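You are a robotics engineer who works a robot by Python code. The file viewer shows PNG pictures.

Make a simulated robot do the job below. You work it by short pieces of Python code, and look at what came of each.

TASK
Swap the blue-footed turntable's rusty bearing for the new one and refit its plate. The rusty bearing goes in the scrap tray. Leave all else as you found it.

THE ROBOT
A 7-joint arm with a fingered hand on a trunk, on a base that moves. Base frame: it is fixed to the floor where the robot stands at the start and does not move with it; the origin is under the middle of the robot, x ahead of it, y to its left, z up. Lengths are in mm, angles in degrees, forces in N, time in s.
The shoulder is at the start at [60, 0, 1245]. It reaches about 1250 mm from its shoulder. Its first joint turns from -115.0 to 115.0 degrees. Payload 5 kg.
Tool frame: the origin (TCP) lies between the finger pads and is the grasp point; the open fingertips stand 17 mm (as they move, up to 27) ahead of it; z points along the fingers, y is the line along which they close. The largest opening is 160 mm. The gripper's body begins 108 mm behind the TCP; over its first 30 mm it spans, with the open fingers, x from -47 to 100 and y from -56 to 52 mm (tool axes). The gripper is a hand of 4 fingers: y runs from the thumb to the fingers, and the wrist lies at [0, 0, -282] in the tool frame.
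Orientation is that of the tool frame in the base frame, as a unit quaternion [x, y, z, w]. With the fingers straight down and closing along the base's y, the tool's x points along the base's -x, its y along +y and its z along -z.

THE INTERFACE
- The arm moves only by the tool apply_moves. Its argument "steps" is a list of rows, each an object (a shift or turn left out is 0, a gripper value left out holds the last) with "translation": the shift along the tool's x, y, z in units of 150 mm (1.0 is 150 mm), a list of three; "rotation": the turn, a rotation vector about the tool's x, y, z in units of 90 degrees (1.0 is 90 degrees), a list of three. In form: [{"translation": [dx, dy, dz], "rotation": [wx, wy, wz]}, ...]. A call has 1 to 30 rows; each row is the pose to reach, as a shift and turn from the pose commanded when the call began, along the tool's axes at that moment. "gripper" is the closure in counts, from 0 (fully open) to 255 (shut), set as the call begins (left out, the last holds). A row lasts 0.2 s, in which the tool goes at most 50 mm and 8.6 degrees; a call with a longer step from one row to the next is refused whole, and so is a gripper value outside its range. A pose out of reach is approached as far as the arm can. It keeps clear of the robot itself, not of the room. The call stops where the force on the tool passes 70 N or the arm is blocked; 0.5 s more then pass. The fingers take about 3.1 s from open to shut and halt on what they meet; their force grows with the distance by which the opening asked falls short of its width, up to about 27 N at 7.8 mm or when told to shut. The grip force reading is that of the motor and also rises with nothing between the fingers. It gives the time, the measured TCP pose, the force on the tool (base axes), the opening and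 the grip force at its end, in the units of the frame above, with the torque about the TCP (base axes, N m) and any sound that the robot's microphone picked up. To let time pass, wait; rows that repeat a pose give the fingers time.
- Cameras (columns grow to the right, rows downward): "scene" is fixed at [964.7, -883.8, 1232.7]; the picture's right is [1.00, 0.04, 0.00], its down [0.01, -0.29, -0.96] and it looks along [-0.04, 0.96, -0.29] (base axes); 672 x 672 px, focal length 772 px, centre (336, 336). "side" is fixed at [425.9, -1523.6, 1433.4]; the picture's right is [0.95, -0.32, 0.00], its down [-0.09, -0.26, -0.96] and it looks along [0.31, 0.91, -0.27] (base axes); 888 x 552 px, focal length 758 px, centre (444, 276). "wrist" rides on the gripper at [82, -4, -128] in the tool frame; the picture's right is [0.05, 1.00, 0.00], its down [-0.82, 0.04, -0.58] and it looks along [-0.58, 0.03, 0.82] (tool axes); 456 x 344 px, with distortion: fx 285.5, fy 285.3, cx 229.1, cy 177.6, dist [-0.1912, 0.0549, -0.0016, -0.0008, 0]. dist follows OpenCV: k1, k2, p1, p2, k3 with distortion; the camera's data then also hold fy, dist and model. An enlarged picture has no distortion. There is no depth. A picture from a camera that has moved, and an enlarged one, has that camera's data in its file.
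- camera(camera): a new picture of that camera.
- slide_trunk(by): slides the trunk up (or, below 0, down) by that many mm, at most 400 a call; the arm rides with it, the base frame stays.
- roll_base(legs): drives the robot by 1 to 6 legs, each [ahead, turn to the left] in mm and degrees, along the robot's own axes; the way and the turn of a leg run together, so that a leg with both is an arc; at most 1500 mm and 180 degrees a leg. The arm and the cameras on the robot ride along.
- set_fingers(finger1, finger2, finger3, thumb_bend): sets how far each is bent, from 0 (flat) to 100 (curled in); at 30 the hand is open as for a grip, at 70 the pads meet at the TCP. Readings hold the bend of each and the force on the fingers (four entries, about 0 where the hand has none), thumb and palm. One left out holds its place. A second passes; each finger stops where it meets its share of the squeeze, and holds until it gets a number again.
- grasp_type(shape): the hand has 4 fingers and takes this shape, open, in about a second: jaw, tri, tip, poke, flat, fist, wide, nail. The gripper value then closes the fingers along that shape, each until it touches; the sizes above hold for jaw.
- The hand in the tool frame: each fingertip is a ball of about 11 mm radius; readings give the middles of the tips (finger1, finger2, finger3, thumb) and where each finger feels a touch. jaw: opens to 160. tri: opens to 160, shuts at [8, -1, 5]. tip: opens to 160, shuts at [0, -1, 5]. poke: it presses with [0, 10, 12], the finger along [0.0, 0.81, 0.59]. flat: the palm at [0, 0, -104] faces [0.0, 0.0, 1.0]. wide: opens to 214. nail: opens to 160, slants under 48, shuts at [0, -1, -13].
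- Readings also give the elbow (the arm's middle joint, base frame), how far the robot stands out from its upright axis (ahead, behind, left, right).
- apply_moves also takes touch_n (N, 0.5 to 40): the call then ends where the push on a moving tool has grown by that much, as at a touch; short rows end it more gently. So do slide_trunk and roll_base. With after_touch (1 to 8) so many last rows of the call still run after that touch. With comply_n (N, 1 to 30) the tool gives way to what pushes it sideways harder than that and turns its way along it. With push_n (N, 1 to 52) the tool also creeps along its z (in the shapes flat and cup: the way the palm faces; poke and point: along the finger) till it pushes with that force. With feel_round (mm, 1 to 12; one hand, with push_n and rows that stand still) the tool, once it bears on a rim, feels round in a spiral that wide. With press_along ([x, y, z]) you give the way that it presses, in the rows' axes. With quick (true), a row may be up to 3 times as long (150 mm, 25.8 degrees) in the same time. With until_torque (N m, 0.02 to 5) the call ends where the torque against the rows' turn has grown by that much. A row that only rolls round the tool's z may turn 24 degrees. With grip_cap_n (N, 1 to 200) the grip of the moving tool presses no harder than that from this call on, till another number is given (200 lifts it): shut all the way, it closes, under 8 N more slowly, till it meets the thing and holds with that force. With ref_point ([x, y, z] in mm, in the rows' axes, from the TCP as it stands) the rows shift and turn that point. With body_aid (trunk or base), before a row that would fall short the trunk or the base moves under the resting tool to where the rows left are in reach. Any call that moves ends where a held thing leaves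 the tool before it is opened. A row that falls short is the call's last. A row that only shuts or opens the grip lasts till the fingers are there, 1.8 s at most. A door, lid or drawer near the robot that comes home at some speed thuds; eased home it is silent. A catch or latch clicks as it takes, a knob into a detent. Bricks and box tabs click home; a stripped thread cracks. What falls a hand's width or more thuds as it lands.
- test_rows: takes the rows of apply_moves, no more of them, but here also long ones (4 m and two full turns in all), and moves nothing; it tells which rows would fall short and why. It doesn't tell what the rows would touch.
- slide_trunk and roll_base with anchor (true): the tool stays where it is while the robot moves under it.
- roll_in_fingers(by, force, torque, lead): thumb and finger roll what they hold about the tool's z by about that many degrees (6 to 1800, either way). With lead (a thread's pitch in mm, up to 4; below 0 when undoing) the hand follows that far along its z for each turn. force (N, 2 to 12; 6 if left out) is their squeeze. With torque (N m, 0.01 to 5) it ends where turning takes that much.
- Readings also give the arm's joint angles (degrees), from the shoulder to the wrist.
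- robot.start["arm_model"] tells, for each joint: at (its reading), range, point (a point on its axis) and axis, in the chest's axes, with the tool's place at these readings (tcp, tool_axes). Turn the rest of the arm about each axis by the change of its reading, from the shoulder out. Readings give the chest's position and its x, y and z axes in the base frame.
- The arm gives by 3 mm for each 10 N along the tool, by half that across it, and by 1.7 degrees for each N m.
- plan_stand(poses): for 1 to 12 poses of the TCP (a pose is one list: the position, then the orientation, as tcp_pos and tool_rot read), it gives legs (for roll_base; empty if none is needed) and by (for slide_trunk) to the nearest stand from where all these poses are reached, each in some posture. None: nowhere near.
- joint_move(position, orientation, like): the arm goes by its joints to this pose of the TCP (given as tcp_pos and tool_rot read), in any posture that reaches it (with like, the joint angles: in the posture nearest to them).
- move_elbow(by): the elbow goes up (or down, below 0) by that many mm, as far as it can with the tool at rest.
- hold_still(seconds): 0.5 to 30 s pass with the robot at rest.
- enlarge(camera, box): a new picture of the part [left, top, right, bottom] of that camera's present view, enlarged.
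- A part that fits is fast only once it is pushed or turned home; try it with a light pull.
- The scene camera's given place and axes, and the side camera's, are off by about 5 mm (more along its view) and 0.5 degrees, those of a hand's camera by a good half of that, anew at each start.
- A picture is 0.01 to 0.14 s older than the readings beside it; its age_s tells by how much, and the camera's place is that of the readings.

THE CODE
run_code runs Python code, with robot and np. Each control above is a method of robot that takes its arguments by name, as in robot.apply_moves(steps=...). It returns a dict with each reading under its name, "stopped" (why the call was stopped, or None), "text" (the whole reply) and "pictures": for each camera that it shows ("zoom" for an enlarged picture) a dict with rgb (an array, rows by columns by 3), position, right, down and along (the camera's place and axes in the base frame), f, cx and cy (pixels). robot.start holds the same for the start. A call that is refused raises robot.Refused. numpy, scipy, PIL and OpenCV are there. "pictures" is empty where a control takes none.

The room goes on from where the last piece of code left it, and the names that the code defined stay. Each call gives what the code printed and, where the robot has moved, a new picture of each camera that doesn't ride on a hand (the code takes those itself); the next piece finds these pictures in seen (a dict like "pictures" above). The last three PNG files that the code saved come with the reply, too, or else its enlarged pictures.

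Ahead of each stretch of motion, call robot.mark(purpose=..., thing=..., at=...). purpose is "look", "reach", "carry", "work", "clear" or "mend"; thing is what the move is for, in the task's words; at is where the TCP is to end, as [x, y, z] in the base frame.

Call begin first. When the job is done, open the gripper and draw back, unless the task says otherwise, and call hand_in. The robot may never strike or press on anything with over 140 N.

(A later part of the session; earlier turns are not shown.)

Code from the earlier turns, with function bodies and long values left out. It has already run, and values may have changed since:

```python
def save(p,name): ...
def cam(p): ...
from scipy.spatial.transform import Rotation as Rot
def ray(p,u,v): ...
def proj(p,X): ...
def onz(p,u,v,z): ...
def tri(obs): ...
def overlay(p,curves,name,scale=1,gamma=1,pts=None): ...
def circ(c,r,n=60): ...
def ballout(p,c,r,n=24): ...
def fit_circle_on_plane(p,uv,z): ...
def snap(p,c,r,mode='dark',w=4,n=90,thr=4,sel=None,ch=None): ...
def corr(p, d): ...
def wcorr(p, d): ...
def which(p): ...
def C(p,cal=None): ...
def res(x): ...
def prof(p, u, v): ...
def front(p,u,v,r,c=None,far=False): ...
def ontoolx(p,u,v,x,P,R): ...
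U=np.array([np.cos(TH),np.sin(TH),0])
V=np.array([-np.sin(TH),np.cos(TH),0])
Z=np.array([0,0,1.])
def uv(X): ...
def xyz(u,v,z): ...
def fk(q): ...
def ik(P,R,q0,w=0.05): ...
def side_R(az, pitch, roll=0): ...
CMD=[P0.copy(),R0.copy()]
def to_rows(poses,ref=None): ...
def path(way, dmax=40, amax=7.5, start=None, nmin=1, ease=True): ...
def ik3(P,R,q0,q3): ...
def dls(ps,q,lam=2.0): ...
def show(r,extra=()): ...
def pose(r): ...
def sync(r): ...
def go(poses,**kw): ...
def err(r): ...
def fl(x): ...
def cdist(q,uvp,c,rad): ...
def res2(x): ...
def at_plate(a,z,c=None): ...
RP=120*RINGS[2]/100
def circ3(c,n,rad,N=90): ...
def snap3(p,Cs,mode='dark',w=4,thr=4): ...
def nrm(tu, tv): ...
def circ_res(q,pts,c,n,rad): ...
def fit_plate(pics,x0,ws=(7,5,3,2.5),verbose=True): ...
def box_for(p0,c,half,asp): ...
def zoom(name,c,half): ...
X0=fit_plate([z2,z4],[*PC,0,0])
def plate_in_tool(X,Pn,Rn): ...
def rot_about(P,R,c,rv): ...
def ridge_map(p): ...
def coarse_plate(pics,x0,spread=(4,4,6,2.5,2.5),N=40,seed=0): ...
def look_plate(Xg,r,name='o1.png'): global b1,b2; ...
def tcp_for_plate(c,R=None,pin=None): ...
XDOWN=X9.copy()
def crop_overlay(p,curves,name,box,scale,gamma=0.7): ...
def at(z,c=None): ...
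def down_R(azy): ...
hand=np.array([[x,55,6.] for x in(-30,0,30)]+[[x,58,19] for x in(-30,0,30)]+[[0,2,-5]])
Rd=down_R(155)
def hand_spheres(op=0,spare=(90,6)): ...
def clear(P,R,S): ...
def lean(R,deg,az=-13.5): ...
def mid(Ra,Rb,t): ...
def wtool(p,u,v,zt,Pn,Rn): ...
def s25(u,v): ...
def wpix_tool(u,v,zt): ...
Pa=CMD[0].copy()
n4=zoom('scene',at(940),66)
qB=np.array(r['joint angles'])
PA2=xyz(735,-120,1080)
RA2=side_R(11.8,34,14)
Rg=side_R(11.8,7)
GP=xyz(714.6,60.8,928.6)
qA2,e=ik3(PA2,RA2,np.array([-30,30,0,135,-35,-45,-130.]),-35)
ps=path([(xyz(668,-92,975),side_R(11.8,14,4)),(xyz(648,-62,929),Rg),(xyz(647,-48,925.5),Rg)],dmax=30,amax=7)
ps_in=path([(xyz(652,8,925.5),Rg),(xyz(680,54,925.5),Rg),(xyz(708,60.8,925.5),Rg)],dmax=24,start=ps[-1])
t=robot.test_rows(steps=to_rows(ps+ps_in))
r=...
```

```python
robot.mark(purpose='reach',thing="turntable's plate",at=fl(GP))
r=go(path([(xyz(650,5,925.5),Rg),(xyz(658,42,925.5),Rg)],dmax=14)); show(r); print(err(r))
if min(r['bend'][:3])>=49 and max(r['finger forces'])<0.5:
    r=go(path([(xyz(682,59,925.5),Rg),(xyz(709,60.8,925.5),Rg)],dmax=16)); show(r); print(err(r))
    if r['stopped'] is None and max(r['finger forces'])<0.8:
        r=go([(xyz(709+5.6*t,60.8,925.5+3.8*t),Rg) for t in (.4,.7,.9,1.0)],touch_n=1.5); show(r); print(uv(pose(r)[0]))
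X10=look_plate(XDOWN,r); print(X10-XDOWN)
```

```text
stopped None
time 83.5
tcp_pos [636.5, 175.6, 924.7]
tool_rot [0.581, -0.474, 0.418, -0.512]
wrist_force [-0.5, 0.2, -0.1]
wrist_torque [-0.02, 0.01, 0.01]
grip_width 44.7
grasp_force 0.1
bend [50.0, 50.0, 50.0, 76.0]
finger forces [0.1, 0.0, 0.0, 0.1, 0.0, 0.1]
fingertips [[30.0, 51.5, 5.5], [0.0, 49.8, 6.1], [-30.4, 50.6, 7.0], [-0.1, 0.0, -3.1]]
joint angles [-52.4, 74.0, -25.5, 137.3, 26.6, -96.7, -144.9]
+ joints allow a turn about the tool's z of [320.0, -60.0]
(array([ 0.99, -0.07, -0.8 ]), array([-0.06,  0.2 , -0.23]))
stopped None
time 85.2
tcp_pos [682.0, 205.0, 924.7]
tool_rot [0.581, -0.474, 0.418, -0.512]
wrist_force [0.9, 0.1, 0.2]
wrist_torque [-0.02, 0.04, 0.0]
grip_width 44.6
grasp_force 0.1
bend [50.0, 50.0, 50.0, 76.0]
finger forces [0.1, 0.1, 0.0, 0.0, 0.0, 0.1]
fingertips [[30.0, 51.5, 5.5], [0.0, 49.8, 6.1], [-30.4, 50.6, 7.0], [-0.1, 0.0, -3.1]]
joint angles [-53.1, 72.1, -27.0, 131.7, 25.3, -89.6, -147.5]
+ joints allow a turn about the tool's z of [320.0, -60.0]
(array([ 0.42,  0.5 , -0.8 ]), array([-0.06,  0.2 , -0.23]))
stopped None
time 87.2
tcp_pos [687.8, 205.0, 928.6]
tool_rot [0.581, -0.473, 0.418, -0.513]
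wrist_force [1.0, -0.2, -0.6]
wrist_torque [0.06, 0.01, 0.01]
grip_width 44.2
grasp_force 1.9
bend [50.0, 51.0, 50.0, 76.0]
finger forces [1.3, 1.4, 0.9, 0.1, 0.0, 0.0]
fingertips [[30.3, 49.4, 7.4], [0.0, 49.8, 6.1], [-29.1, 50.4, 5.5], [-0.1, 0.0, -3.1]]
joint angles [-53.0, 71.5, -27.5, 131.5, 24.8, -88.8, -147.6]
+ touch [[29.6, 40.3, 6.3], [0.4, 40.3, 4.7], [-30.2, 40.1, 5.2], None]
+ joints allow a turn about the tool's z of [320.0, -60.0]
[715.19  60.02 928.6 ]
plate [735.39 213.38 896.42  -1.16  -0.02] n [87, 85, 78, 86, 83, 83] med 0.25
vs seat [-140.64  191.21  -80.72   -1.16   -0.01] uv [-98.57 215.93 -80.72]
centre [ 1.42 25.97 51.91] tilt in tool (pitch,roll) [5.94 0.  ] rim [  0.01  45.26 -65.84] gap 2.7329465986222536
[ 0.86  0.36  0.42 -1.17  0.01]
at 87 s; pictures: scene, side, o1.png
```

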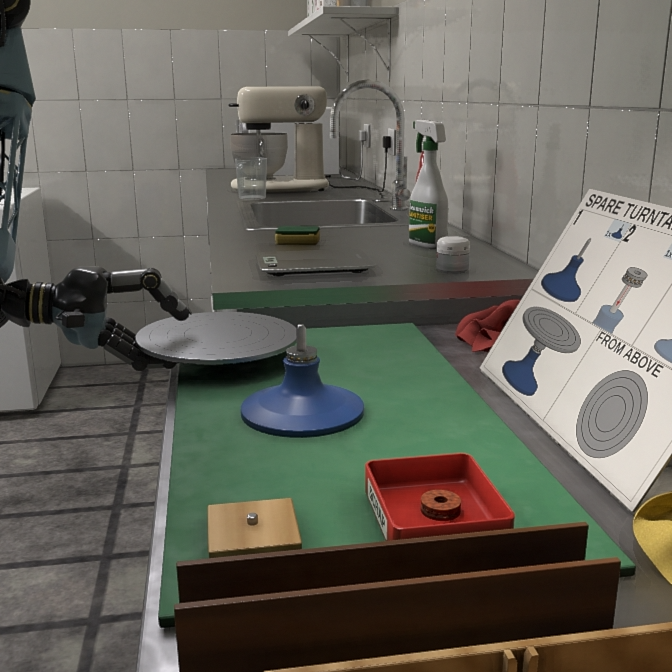

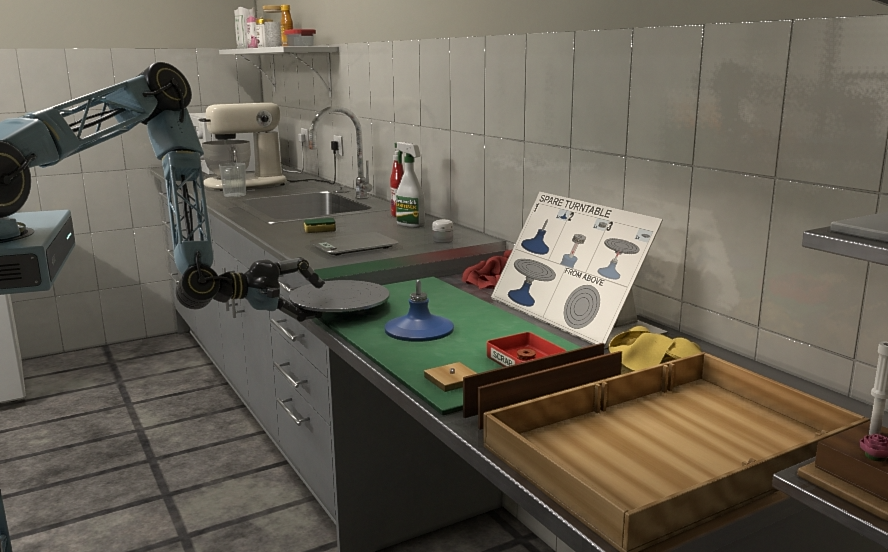

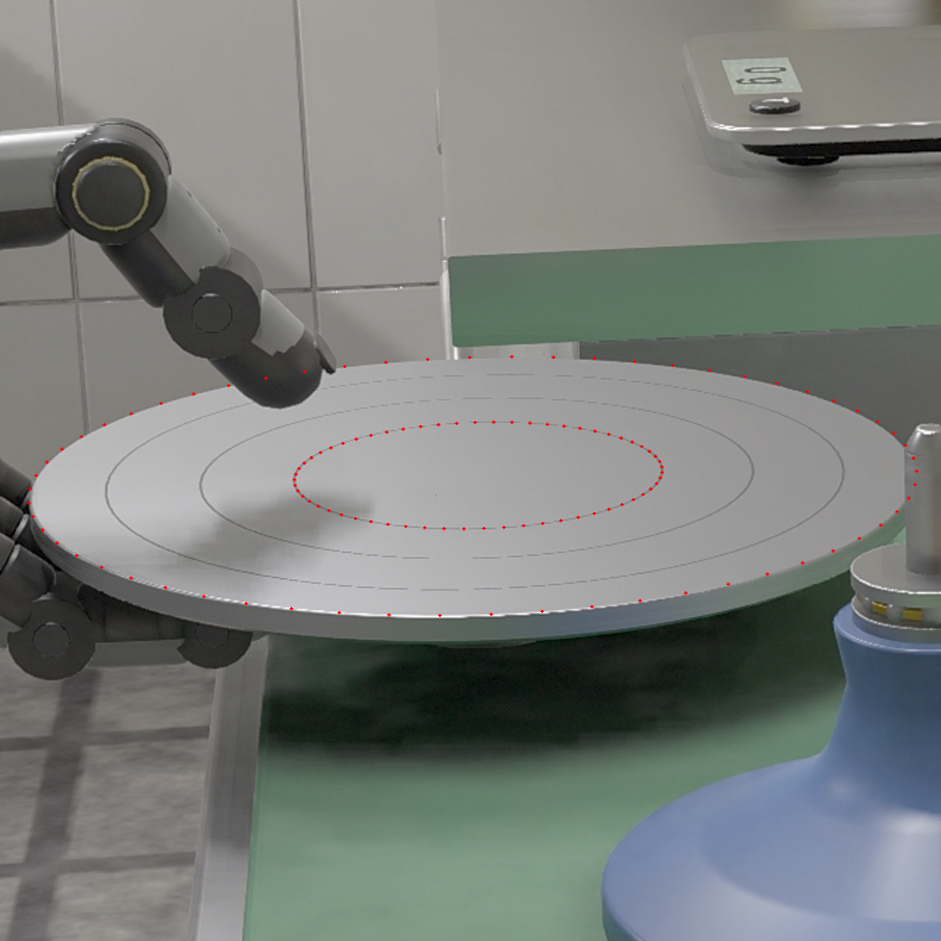

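```python
r=robot.set_fingers(thumb_bend=100); show(r)
r=robot.set_fingers(finger1=54,finger2=54,finger3=54); show(r)
X11=look_plate(XDOWN,r); print(X11-XDOWN)
```

```text
stopped None
time 88.5
tcp_pos [688.0, 205.2, 930.5]
tool_rot [0.58, -0.473, 0.419, -0.514]
wrist_force [1.3, 0.6, 1.8]
wrist_torque [0.06, -0.01, -0.09]
grip_width 41.6
grasp_force 22.3
bend [49.0, 49.0, 49.0, 99.0]
finger forces [6.7, 11.1, 3.6, 0.0, 22.5, 0.0]
fingertips [[30.1, 52.1, 7.7], [-0.1, 52.4, 5.3], [-30.2, 52.4, 6.3], [-0.6, 26.6, -32.4]]
joint angles [-53.1, 71.5, -27.5, 131.5, 24.9, -88.9, -147.6]
+ mean force [-0.23, -0.12, 0.85]
+ touch [[27.6, 52.1, -62.2], [0.7, 53.6, -66.7], [-29.5, 43.9, 5.2], [-1.2, 38.8, -25.0]]
stopped None
time 89.4
tcp_pos [687.9, 205.2, 930.3]
tool_rot [0.582, -0.474, 0.417, -0.512]
wrist_force [1.5, -0.7, 3.6]
wrist_torque [0.08, 0.09, 0.01]
grip_width 41.0
grasp_force 38.2
bend [49.0, 49.0, 50.0, 99.0]
finger forces [12.4, 15.6, 8.5, 0.0, 40.0, 0.0]
fingertips [[29.9, 51.0, 8.9], [-0.1, 52.4, 5.3], [-30.2, 52.4, 6.3], [-0.6, 25.4, -31.1]]
joint angles [-53.0, 71.4, -27.6, 131.6, 24.6, -88.7, -147.6]
+ mean force [0.8, -0.29, 2.23]
+ touch [[29.5, 43.1, 7.1], [1.0, 53.7, -64.7], [-30.1, 44.2, 4.6], [1.0, 38.2, -22.9]]
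plate [734.5  212.83 896.06   0.03  -0.03] n [86, 80, 77, 87, 76, 79] med 0.25
vs seat [-141.54  190.67  -81.08    0.03   -0.03] uv [-99.55 215.58 -81.08]
centre [ 1.96 27.94 51.15] tilt in tool (pitch,roll) [ 7.36 -0.03] rim [ -0.49  50.14 -66.06] gap -1.4867736099914506
[-0.03 -0.19  0.07  0.02 -0.01]
at 89 s; pictures: scene, side, o1.png
```

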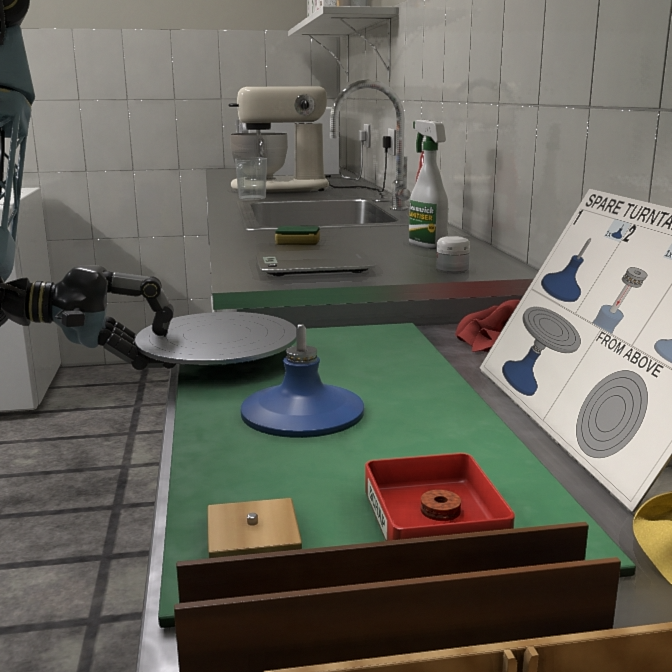

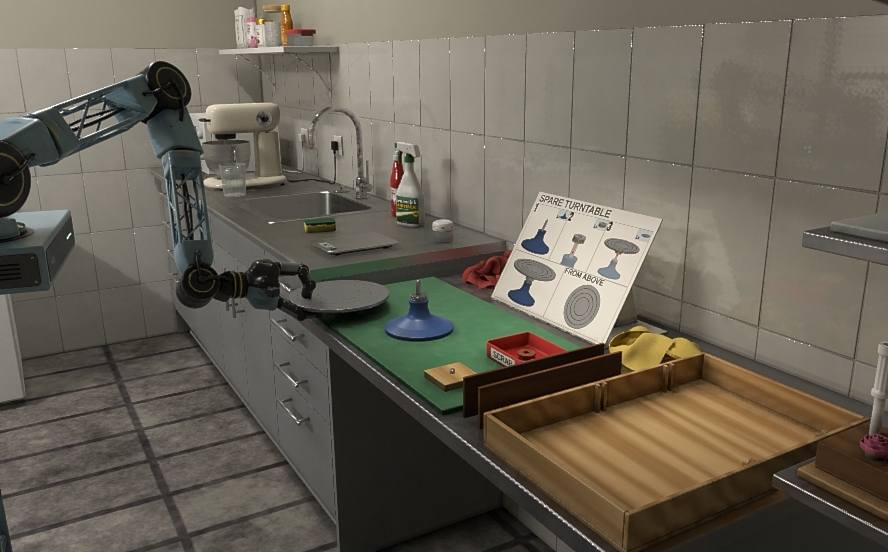

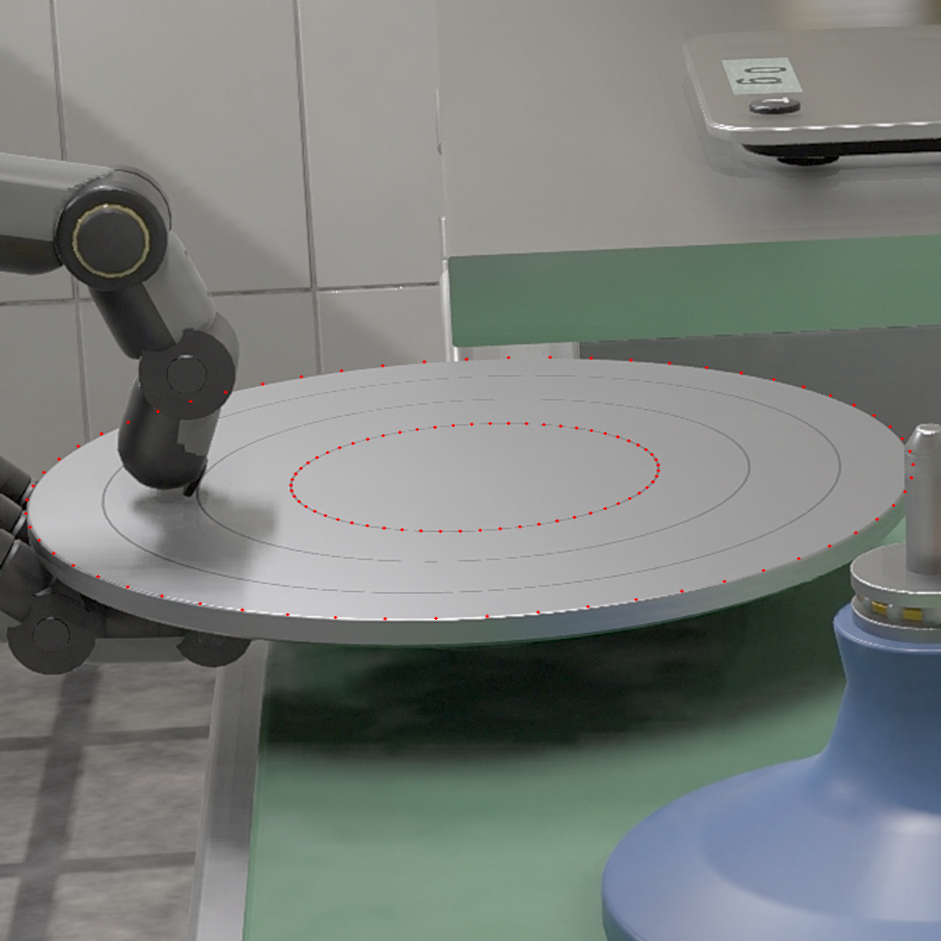

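```python
Pa,Ra=CMD[0].copy(),CMD[1].copy()
robot.mark(purpose='carry',thing="turntable's plate",at=fl(tcp_for_plate(X0[:3]+Z*42)))
ps=[]
for t in (2,4.5,7,10,13,17,21):
    p,R=rot_about(Pa,Ra,XDOWN[:3]-Z*40,-V*0.85*min(1,t/7)); ps.append((p+Z*t,R))
r=go(ps); show(r); print(err(r))
X12=look_plate(XDOWN+[0,0,14,0,0],r); print(X12-XDOWN)
```

```text
stopped None
time 91.4
tcp_pos [685.6, 205.7, 948.5]
tool_rot [0.578, -0.473, 0.42, -0.516]
wrist_force [-1.2, -0.1, -10.3]
wrist_torque [-0.14, 0.55, -0.01]
grip_width 43.4
grasp_force 21.0
bend [48.0, 48.0, 48.0, 94.0]
finger forces [9.5, 7.9, 8.9, 0.0, 15.9, 0.0]
fingertips [[30.1, 55.1, 8.5], [-1.1, 54.9, 7.5], [-30.1, 54.9, 6.1], [0.6, 22.0, -30.5]]
joint angles [-53.2, 69.5, -28.0, 133.0, 24.1, -89.0, -147.8]
+ touch [[29.8, 47.2, 9.1], [0.1, 47.3, 8.3], [-30.2, 47.2, 7.4], [2.8, 34.6, -23.3]]
+ joints allow a turn about the tool's z of [330.0, -60.0]
(array([-0.41,  0.27, -1.08]), array([ 0.05,  0.48, -0.26]))
plate [735.09 213.15 903.09 -10.92  -0.02] n [79, 75, 50, 83, 63, 74] med 0.26
vs seat [-140.95  190.98  -74.05  -10.92   -0.01] uv [-98.91 215.77 -74.05]
centre [ 2.73 39.35 54.87] tilt in tool (pitch,roll) [-4.31 -0.21] rim [ -0.09  37.4  -64.41] gap 10.106434334036354
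[  0.56   0.13   7.09 -10.93   0.01]
at 91 s; pictures: scene, side, o1.png
```

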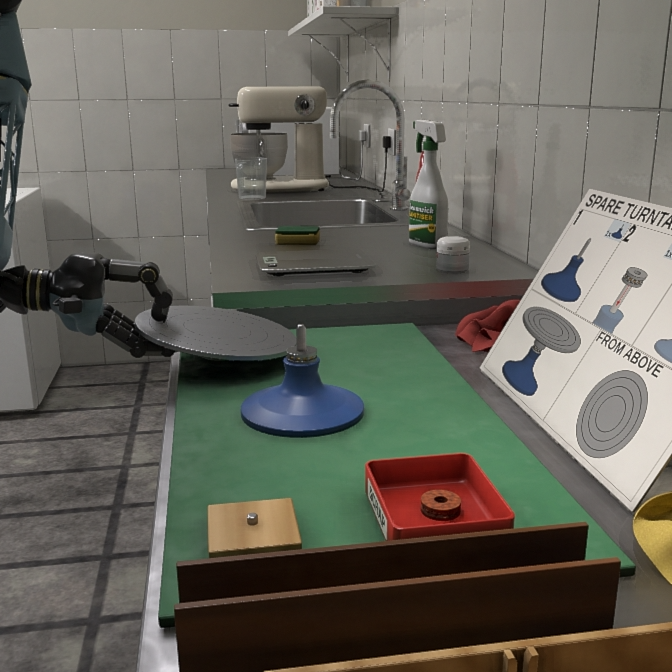

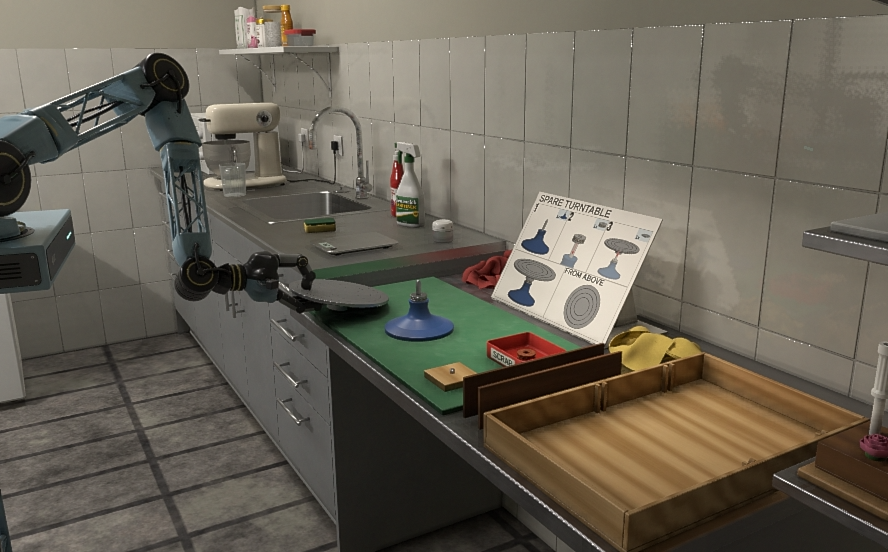

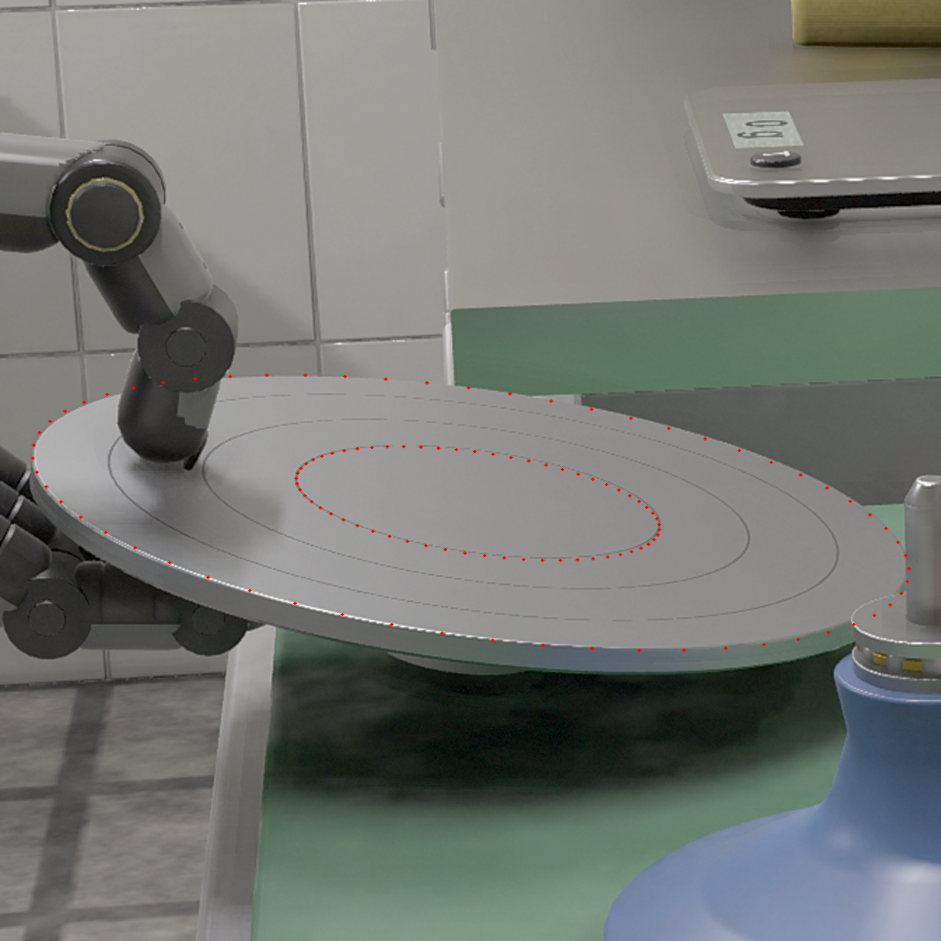

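```python
robot.mark(purpose='mend',thing="turntable's plate",at=fl(CMD[0]))
r=robot.set_fingers(thumb_bend=100); show(r)
X13=look_plate(XDOWN+[0,0,11,-3,0],r); print(X13-XDOWN)
```

```text
stopped None
time 92.4
tcp_pos [685.6, 206.2, 948.7]
tool_rot [0.578, -0.47, 0.424, -0.516]
wrist_force [0.0, -0.4, -10.4]
wrist_torque [-0.13, 0.5, 0.03]
grip_width 44.2
grasp_force 32.8
bend [47.0, 47.0, 47.0, 100.0]
finger forces [13.1, 13.4, 12.0, 0.0, 27.9, 0.1]
fingertips [[30.2, 56.1, 8.3], [0.4, 57.6, 6.9], [-30.4, 56.4, 6.1], [-0.2, 28.9, -34.5]]
joint angles [-53.3, 69.8, -28.0, 132.9, 24.6, -89.4, -148.0]
+ mean force [-0.03, -0.15, -11.13]
+ touch [[29.8, 48.5, 8.1], [0.6, 50.2, 6.4], [-30.2, 49.3, 5.8], [1.5, 43.1, -27.8]]
plate [734.35 213.26 907.81  -2.92  -0.27] n [84, 81, 73, 87, 78, 75] med 0.25
vs seat [-141.68  191.09  -69.33   -2.92   -0.27] uv [-99.61 216.03 -69.33]
centre [ 2.6  35.31 53.34] tilt in tool (pitch,roll) [3.33 0.  ] rim [ -0.48  49.22 -65.13] gap -0.21460474867346305
[-0.18  0.24 11.81 -2.93 -0.25]
at 92 s; pictures: scene, side, o1.png
```

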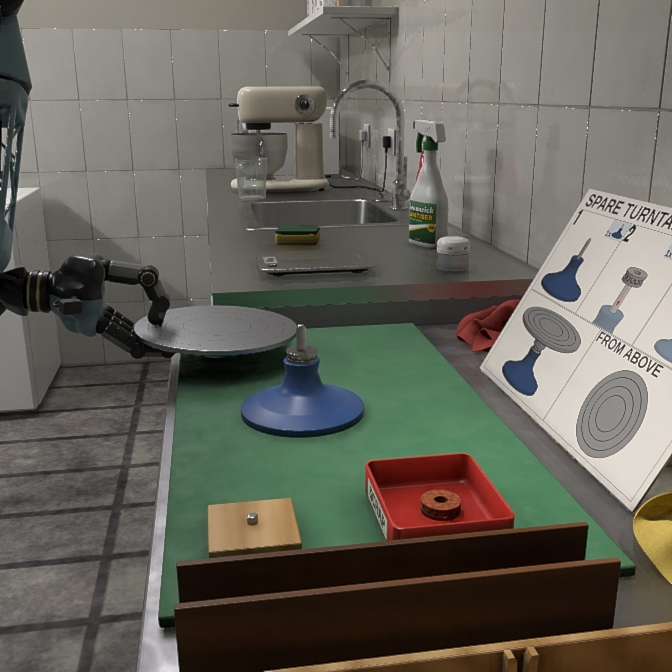

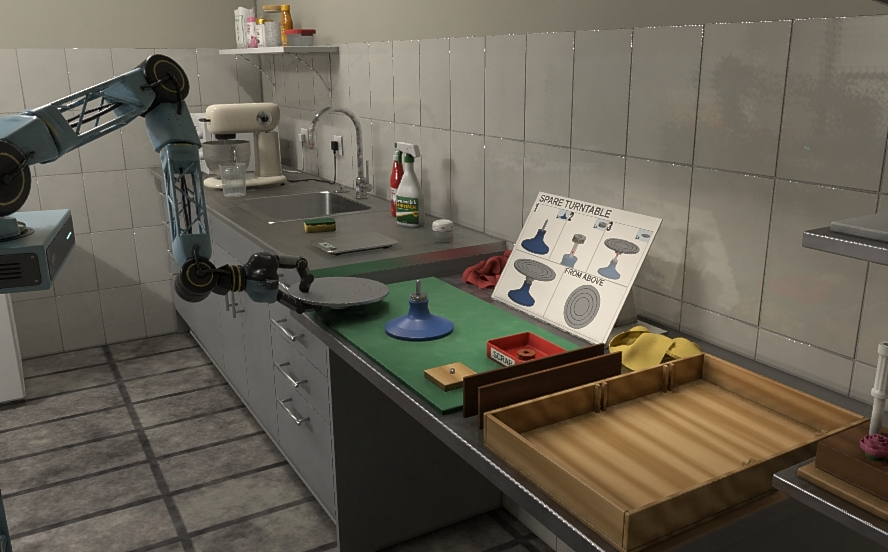

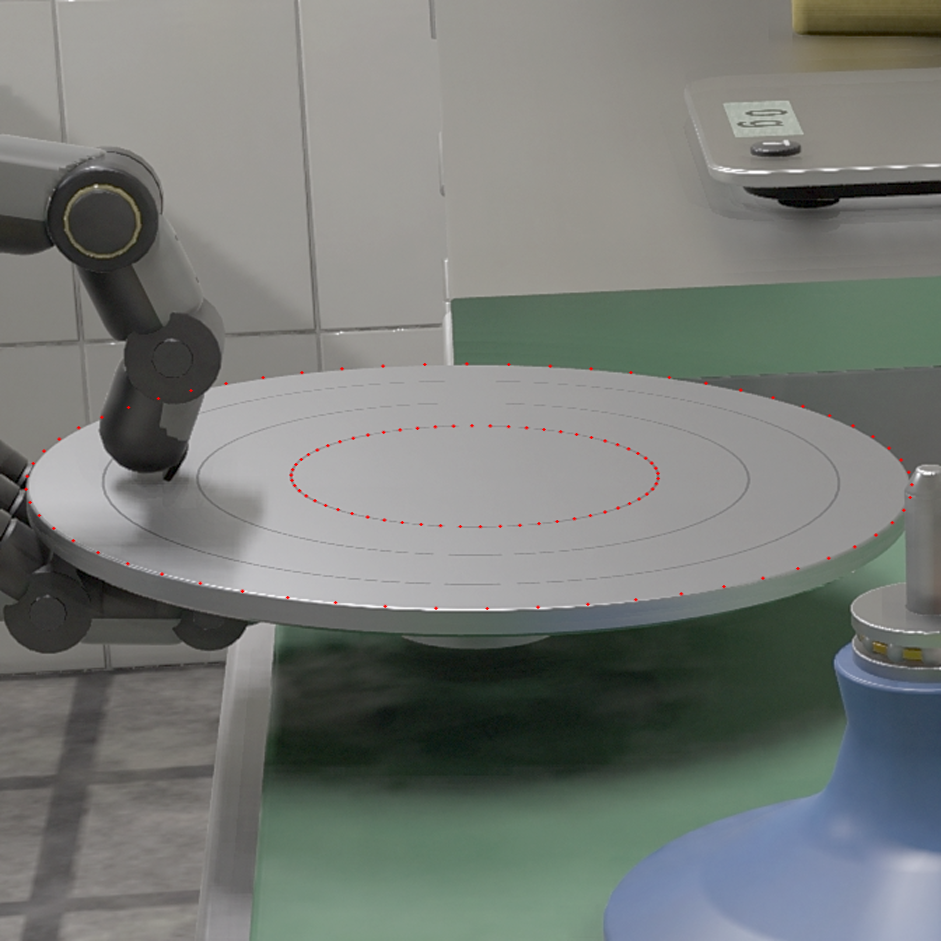

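```python
r=robot.hold_still(seconds=1.5); show(r)
X14=look_plate(X13,r); print(X14-XDOWN)
```

```text
stopped None
time 93.9
tcp_pos [685.6, 206.2, 948.7]
tool_rot [0.578, -0.47, 0.424, -0.516]
wrist_force [-0.2, 1.0, -10.4]
wrist_torque [-0.1, 0.53, -0.05]
grip_width 45.8
grasp_force 32.7
bend [46.0, 46.0, 47.0, 100.0]
finger forces [13.0, 13.6, 11.5, 0.1, 26.7, 0.1]
fingertips [[29.4, 57.4, 6.8], [-1.1, 58.5, 7.3], [-29.8, 56.4, 6.2], [-0.1, 30.7, -37.2]]
joint angles [-53.3, 69.8, -28.0, 132.9, 24.6, -89.4, -148.0]
+ mean force [0.01, 0.02, -10.95]
+ touch [[29.5, 49.6, 8.3], [0.2, 50.4, 5.9], [-29.8, 50.3, 6.4], [0.8, 42.5, -29.9]]
plate [734.57 213.38 905.98  -3.38  -0.31] n [84, 80, 73, 86, 76, 73] med 0.24
vs seat [-141.46  191.21  -71.16   -3.38   -0.3 ] uv [-99.37 216.1  -71.16]
centre [ 2.51 37.1  53.78] tilt in tool (pitch,roll) [ 2.87 -0.03] rim [  0.5   50.06 -64.82] gap -0.7537349588696526
[ 0.04  0.36  9.99 -3.39 -0.29]
at 94 s; pictures: scene, side, o1.png
```

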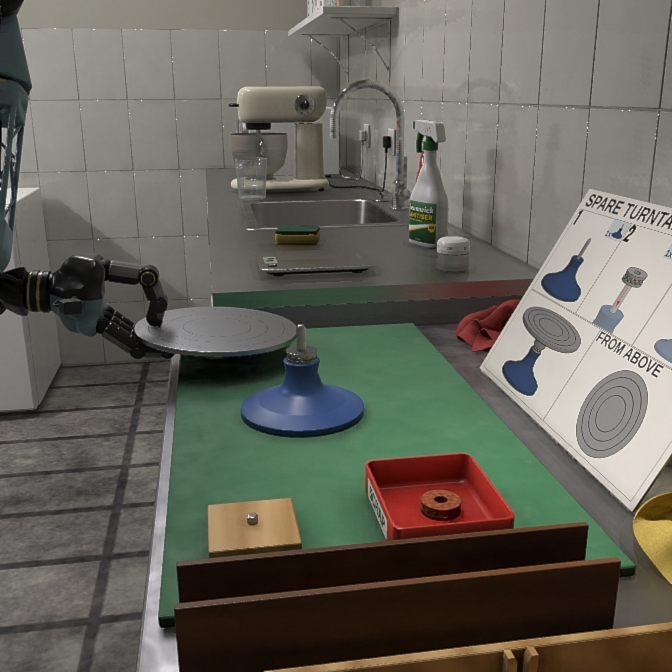

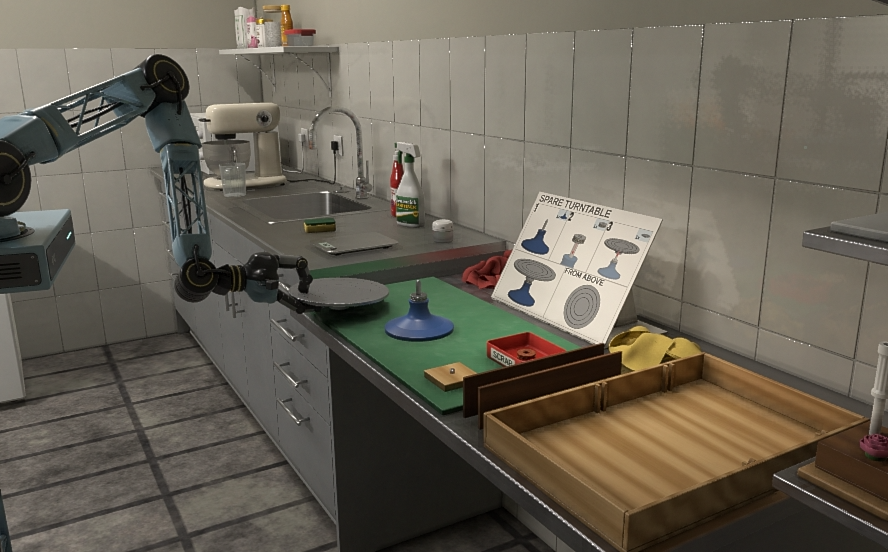

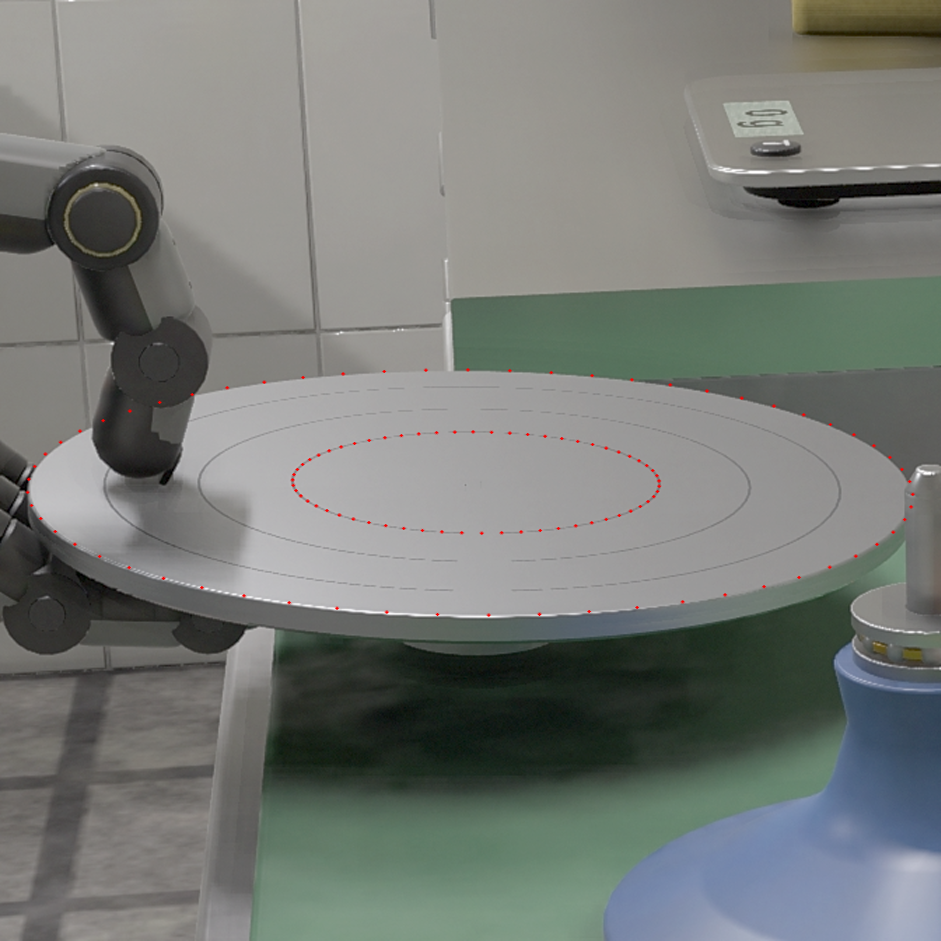

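```python
Pa,Ra=CMD[0].copy(),CMD[1].copy()
ps=[]
for t in np.linspace(.1,1,10):
    p,R=rot_about(Pa,Ra,X14[:3]-Z*40,-V*2.6*t); ps.append((p+Z*5*t,R))
r=go(ps); show(r); print(err(r))
X15=look_plate(X14+[0,0,5,2.6,0],r); print(X15-XDOWN)
```

```text
stopped None
time 96.1
tcp_pos [682.2, 205.4, 952.2]
tool_rot [0.565, -0.461, 0.432, -0.531]
wrist_force [-0.3, -0.4, -11.0]
wrist_torque [-0.11, 0.55, 0.01]
grip_width 45.7
grasp_force 29.7
bend [46.0, 46.0, 47.0, 100.0]
finger forces [12.3, 12.8, 11.1, 0.0, 23.6, 0.1]
fingertips [[29.4, 57.4, 6.8], [-1.1, 58.5, 7.3], [-30.4, 58.7, 6.1], [0.3, 28.5, -37.7]]
joint angles [-53.3, 71.1, -27.4, 132.6, 26.8, -92.5, -147.4]
+ touch [[30.2, 50.4, 8.1], [0.7, 50.5, 5.9], [-30.5, 49.9, 6.5], [1.3, 43.3, -31.0]]
+ joints allow a turn about the tool's z of [330.0, -60.0]
(array([-0.14,  0.74, -0.06]), array([ 0.07,  0.09, -0.15]))
plate [732.94 213.4  910.88  -1.15  -0.29] n [84, 81, 75, 86, 80, 77] med 0.25
vs seat [-143.09  191.23  -66.27   -1.16   -0.28] uv [-100.96  216.45  -66.27]
centre [ 2.48 38.   53.81] tilt in tool (pitch,roll) [ 2.47 -0.37] rim [  0.13  50.13 -64.87] gap -0.8374891436651367
[-1.59  0.38 14.88 -1.17 -0.26]
at 96 s; pictures: scene, side, o1.png
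```

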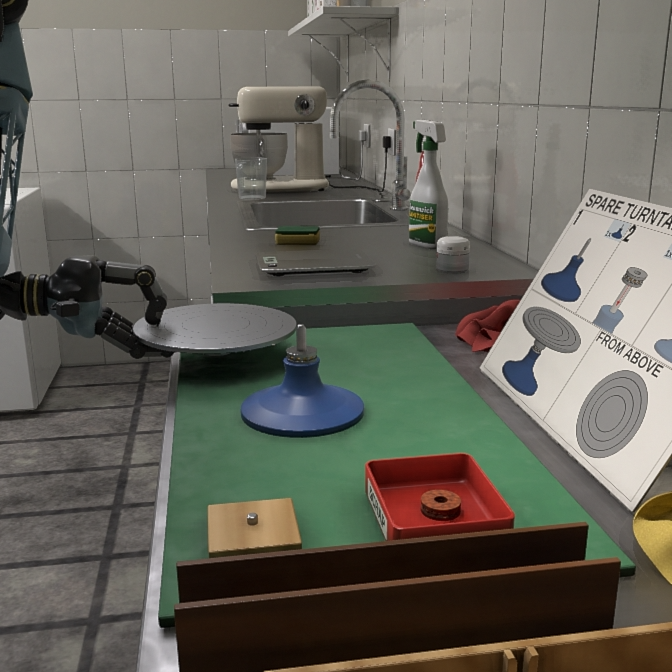

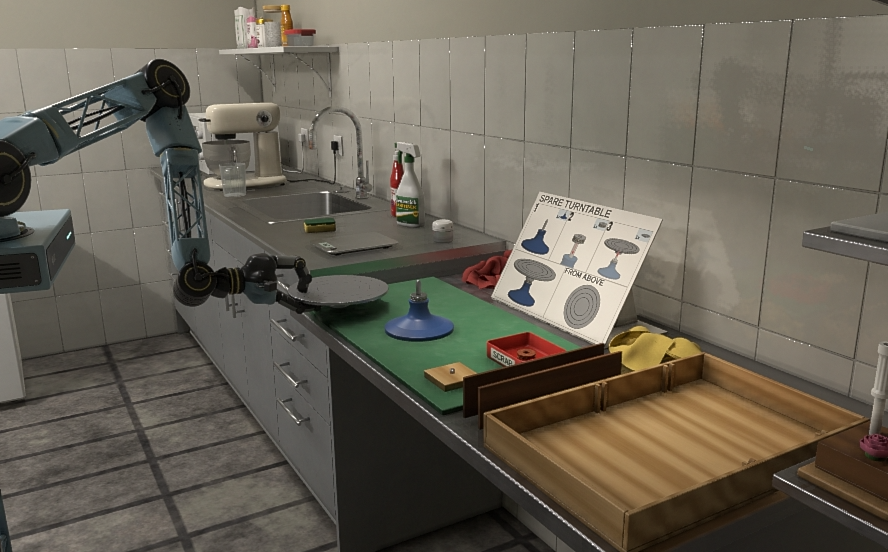

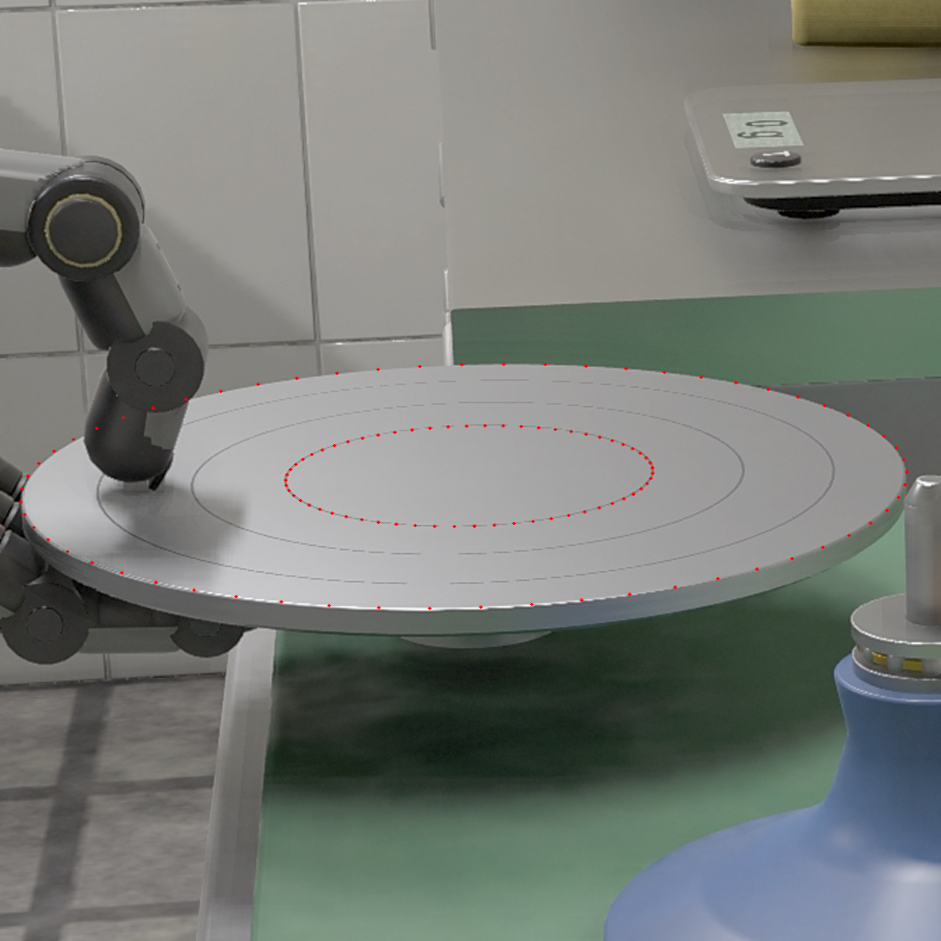

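```python
PIN2=np.array([-0.3,39.0,54.2]); Rc2=side_R(11.8,2.3)
tp=lambda c: tcp_for_plate(c,Rc2,PIN2)
ps=path([(tp(xyz(768,48,975)),Rc2),(tp(xyz(800,-25,1030)),Rc2),(tp(X0[:3]+Z*60+V*14-U*6),Rc2),(tp(X0[:3]+Z*43),Rc2)],dmax=19)
print(len(ps))
for p,R in ps: print(uv(p+R@PIN2-X0[:3]).round(),end=' ')
t=robot.test_rows(steps=to_rows(ps+[(tp(X0[:3]),Rc2)])); print(t['text'])
if t['text'].startswith('every'):
    robot.mark(purpose='carry',thing="turntable's plate",at=fl(tp(X0[:3])))
    r=go(ps); show(r); print(err(r))
    X16=look_plate(X0+[0,0,43,0,0],r)
    hb=X16[:3]-42.7*nrm(*X16[3:]); print('hub bottom vs spindle (u,v,z)',uv(hb-at(967.3)))
    n4=zoom('scene',at(975),66); overlay(C(n4),[circ3(hb,nrm(*X16[3:]),24.5,40)],'o2.png',gamma=0.55,scale=1.4)
```

```text
19
[-100.  218.  -57.] [-99. 216. -39.] [-97. 212. -21.] [-94. 206.  -3.] [-90. 197.  12.] [-85. 185.  25.] [-79. 171.  36.] [-73. 157.  45.] [-66. 141.  51.] [-58. 125.  54.] [-51. 108.  55.] [-43.  92.  57.] [-35.  75.  58.] [-27.  59.  59.] [-19.  42.  59.] [-11.  26.  60.] [-4. 10. 58.] [-1.  3. 48.] [-0.  0. 43.] every row is in reach
fingertips at the last pose, as now bent (base frame): [[836.0, -17.0, 961.0], [829.0, 12.0, 960.0], [822.0, 41.0, 960.0], [787.0, 3.0, 991.0]]
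stopped None
time 100.3
tcp_pos [825.5, 11.5, 1061.4]
tool_rot [0.559, -0.456, 0.437, -0.537]
wrist_force [0.4, 0.5, -10.2]
wrist_torque [-0.1, 0.57, 0.02]
grip_width 45.8
grasp_force 33.3
bend [46.0, 46.0, 46.0, 100.0]
finger forces [13.1, 14.3, 11.5, 0.1, 26.6, 0.1]
fingertips [[29.4, 57.4, 6.8], [-1.1, 58.5, 7.3], [-30.4, 58.7, 6.1], [-0.4, 30.0, -36.9]]
joint angles [-35.1, 65.3, -45.8, 125.3, -1.3, -90.0, -139.3]
+ touch [[30.2, 49.9, 8.1], [0.4, 50.8, 5.8], [-30.0, 49.8, 6.5], [1.6, 43.8, -31.8]]
+ joints allow a turn about the tool's z of [360.0, -70.0]
(array([0.89, 0.38, 0.11]), array([ 0.05,  0.07, -0.15]))
plate [ 875.09   22.23 1020.69    0.52   -0.09] n [73, 78, 75, 87, 74, 79] med 0.24
vs seat [-0.94  0.07 43.55  0.52 -0.08] uv [-0.91  0.26 43.55]
centre [-0.45 38.59 52.36] tilt in tool (pitch,roll) [ 2.88 -0.15] rim [  0.29  51.56 -66.25] gap -2.787186724654188
hub bottom vs spindle (u,v,z) [-0.52  0.19 10.69]
at 100 s; pictures: scene, side, o1.png, o2.png
```

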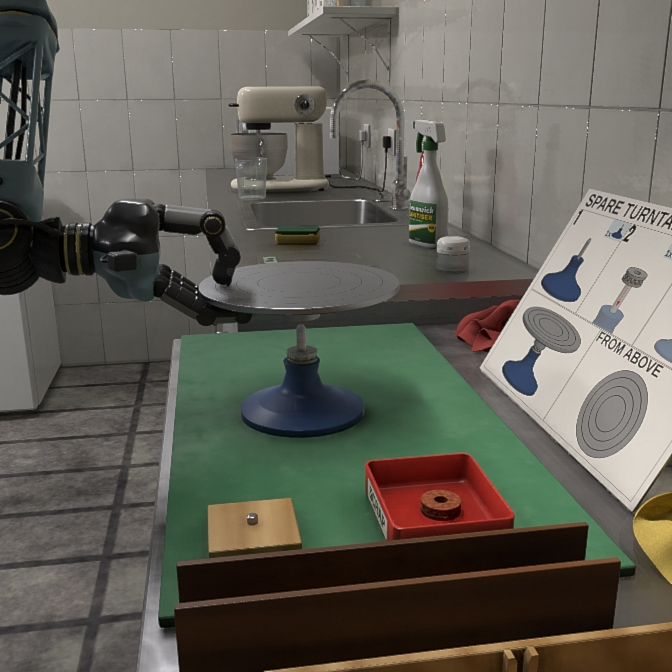

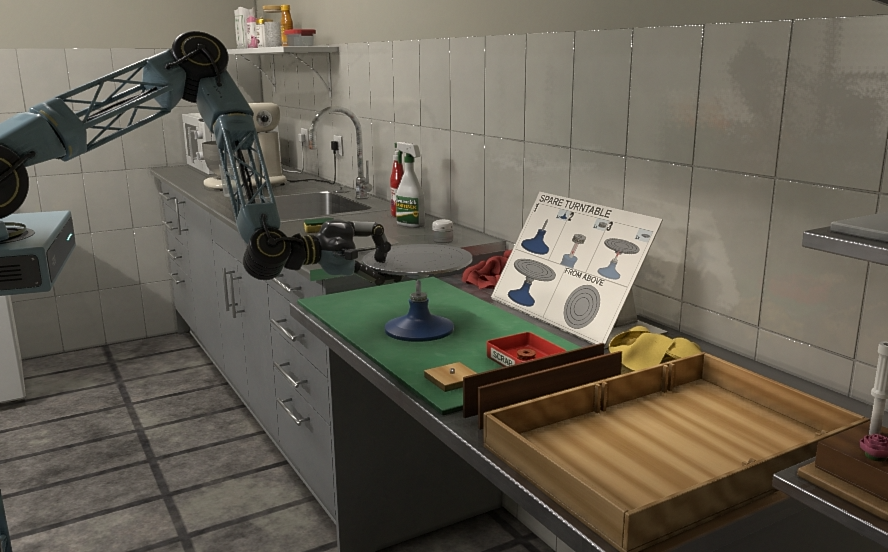

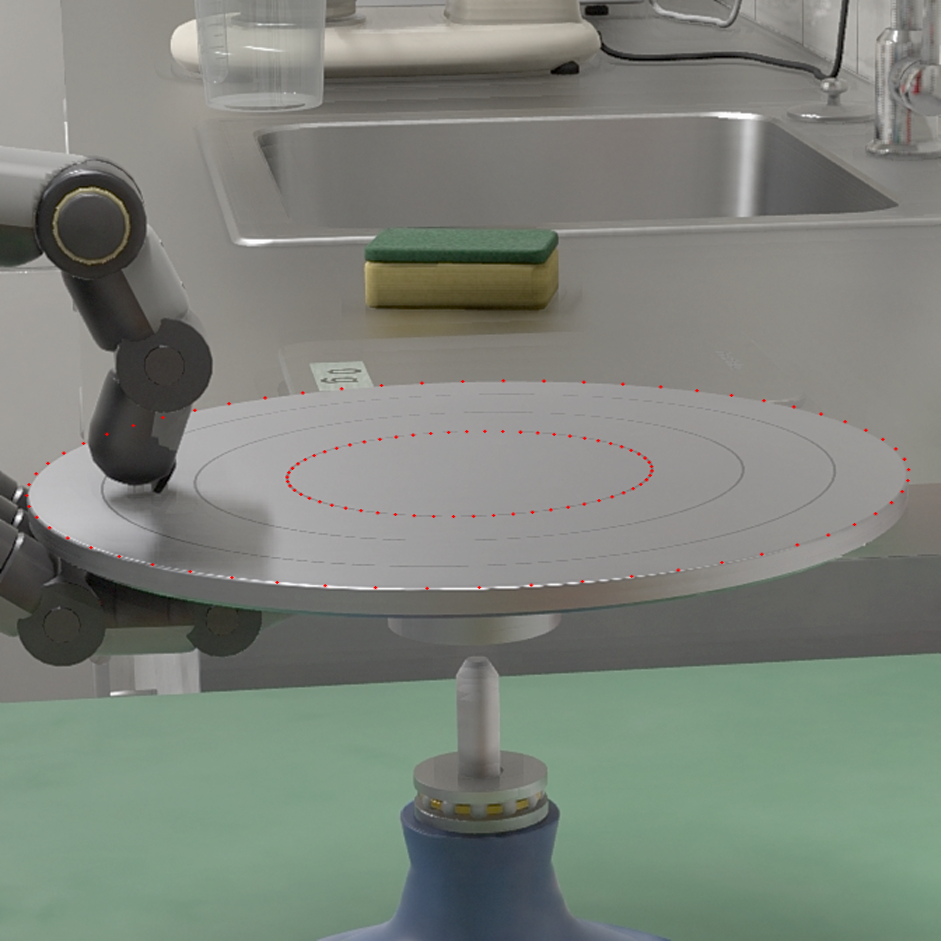

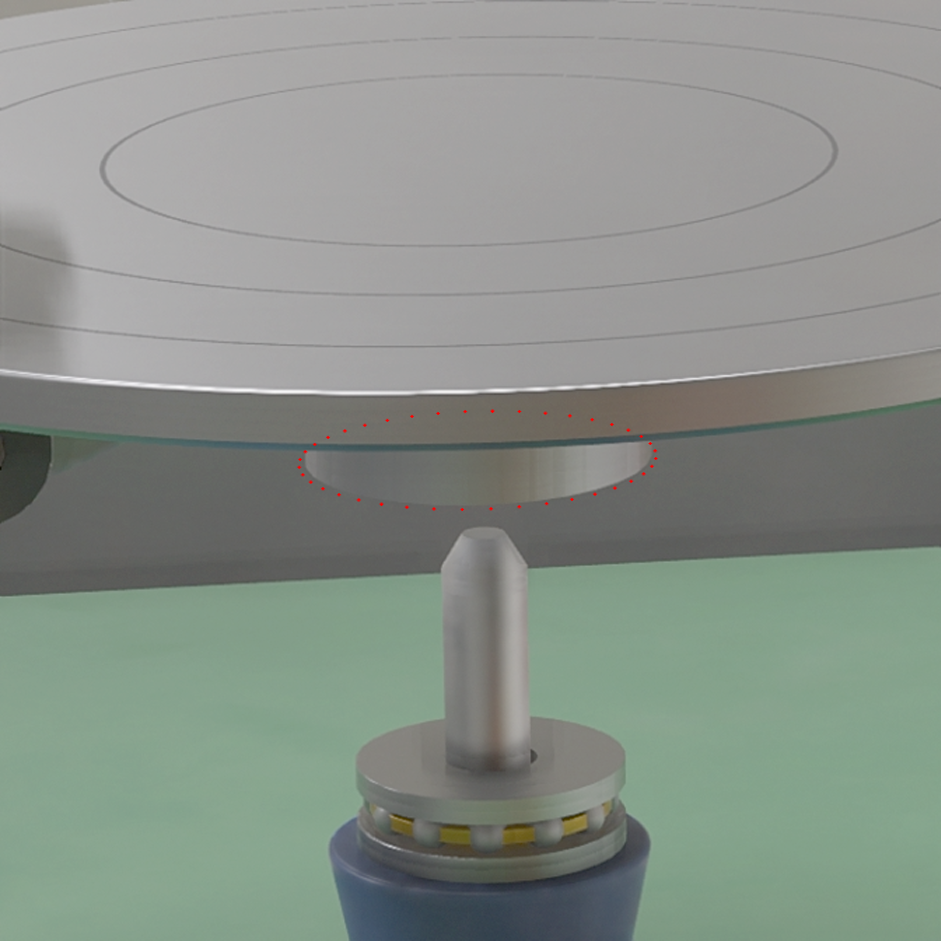

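```python
Pa,Ra=CMD[0].copy(),CMD[1].copy()
p1,R1_=rot_about(Pa,Ra,hb,V*0.5); p1=p1+U*0.9
ps=[(p1-Z*t,R1_) for t in (4,8,12,16,20,25,30,35,39,42,44,45.5)]
r=go(ps,touch_n=4.5); show(r); print(Pa-pose(r)[0])
X17=look_plate(X0+[0,0,max(0,43.5-(Pa[2]-r['tcp_pos'][2])),0,0],r)
```

```text
stopped None
time 103.1
tcp_pos [826.5, 11.1, 1017.1]
tool_rot [0.561, -0.457, 0.436, -0.535]
wrist_force [-0.7, 0.6, -8.3]
wrist_torque [-0.03, 0.48, -0.01]
grip_width 45.7
grasp_force 30.3
bend [47.0, 47.0, 47.0, 100.0]
finger forces [11.6, 13.8, 10.0, 0.1, 25.2, 0.0]
fingertips [[29.4, 57.4, 6.8], [-0.1, 56.8, 6.6], [-30.1, 56.9, 6.0], [-0.3, 29.1, -36.8]]
joint angles [-33.9, 69.8, -43.3, 122.9, 1.4, -91.4, -139.7]
+ touch [[30.0, 49.5, 8.1], [1.0, 52.8, -65.0], [-30.6, 49.2, 4.9], [1.1, 43.6, -32.3]]
+ joints allow a turn about the tool's z of [360.0, -70.0]
[-1.89  0.02 44.19]
plate [876.01  22.95 977.24   0.66  -0.07] n [82, 77, 69, 90, 74, 78] med 0.24
vs seat [-0.02  0.78  0.09  0.66 -0.06] uv [0.14 0.77 0.09]
centre [-1.61 37.41 52.71] tilt in tool (pitch,roll) [ 3.37 -0.05] rim [  0.15  51.4  -65.78] gap -2.393140965461032
at 103 s; pictures: scene, side, o1.png
```

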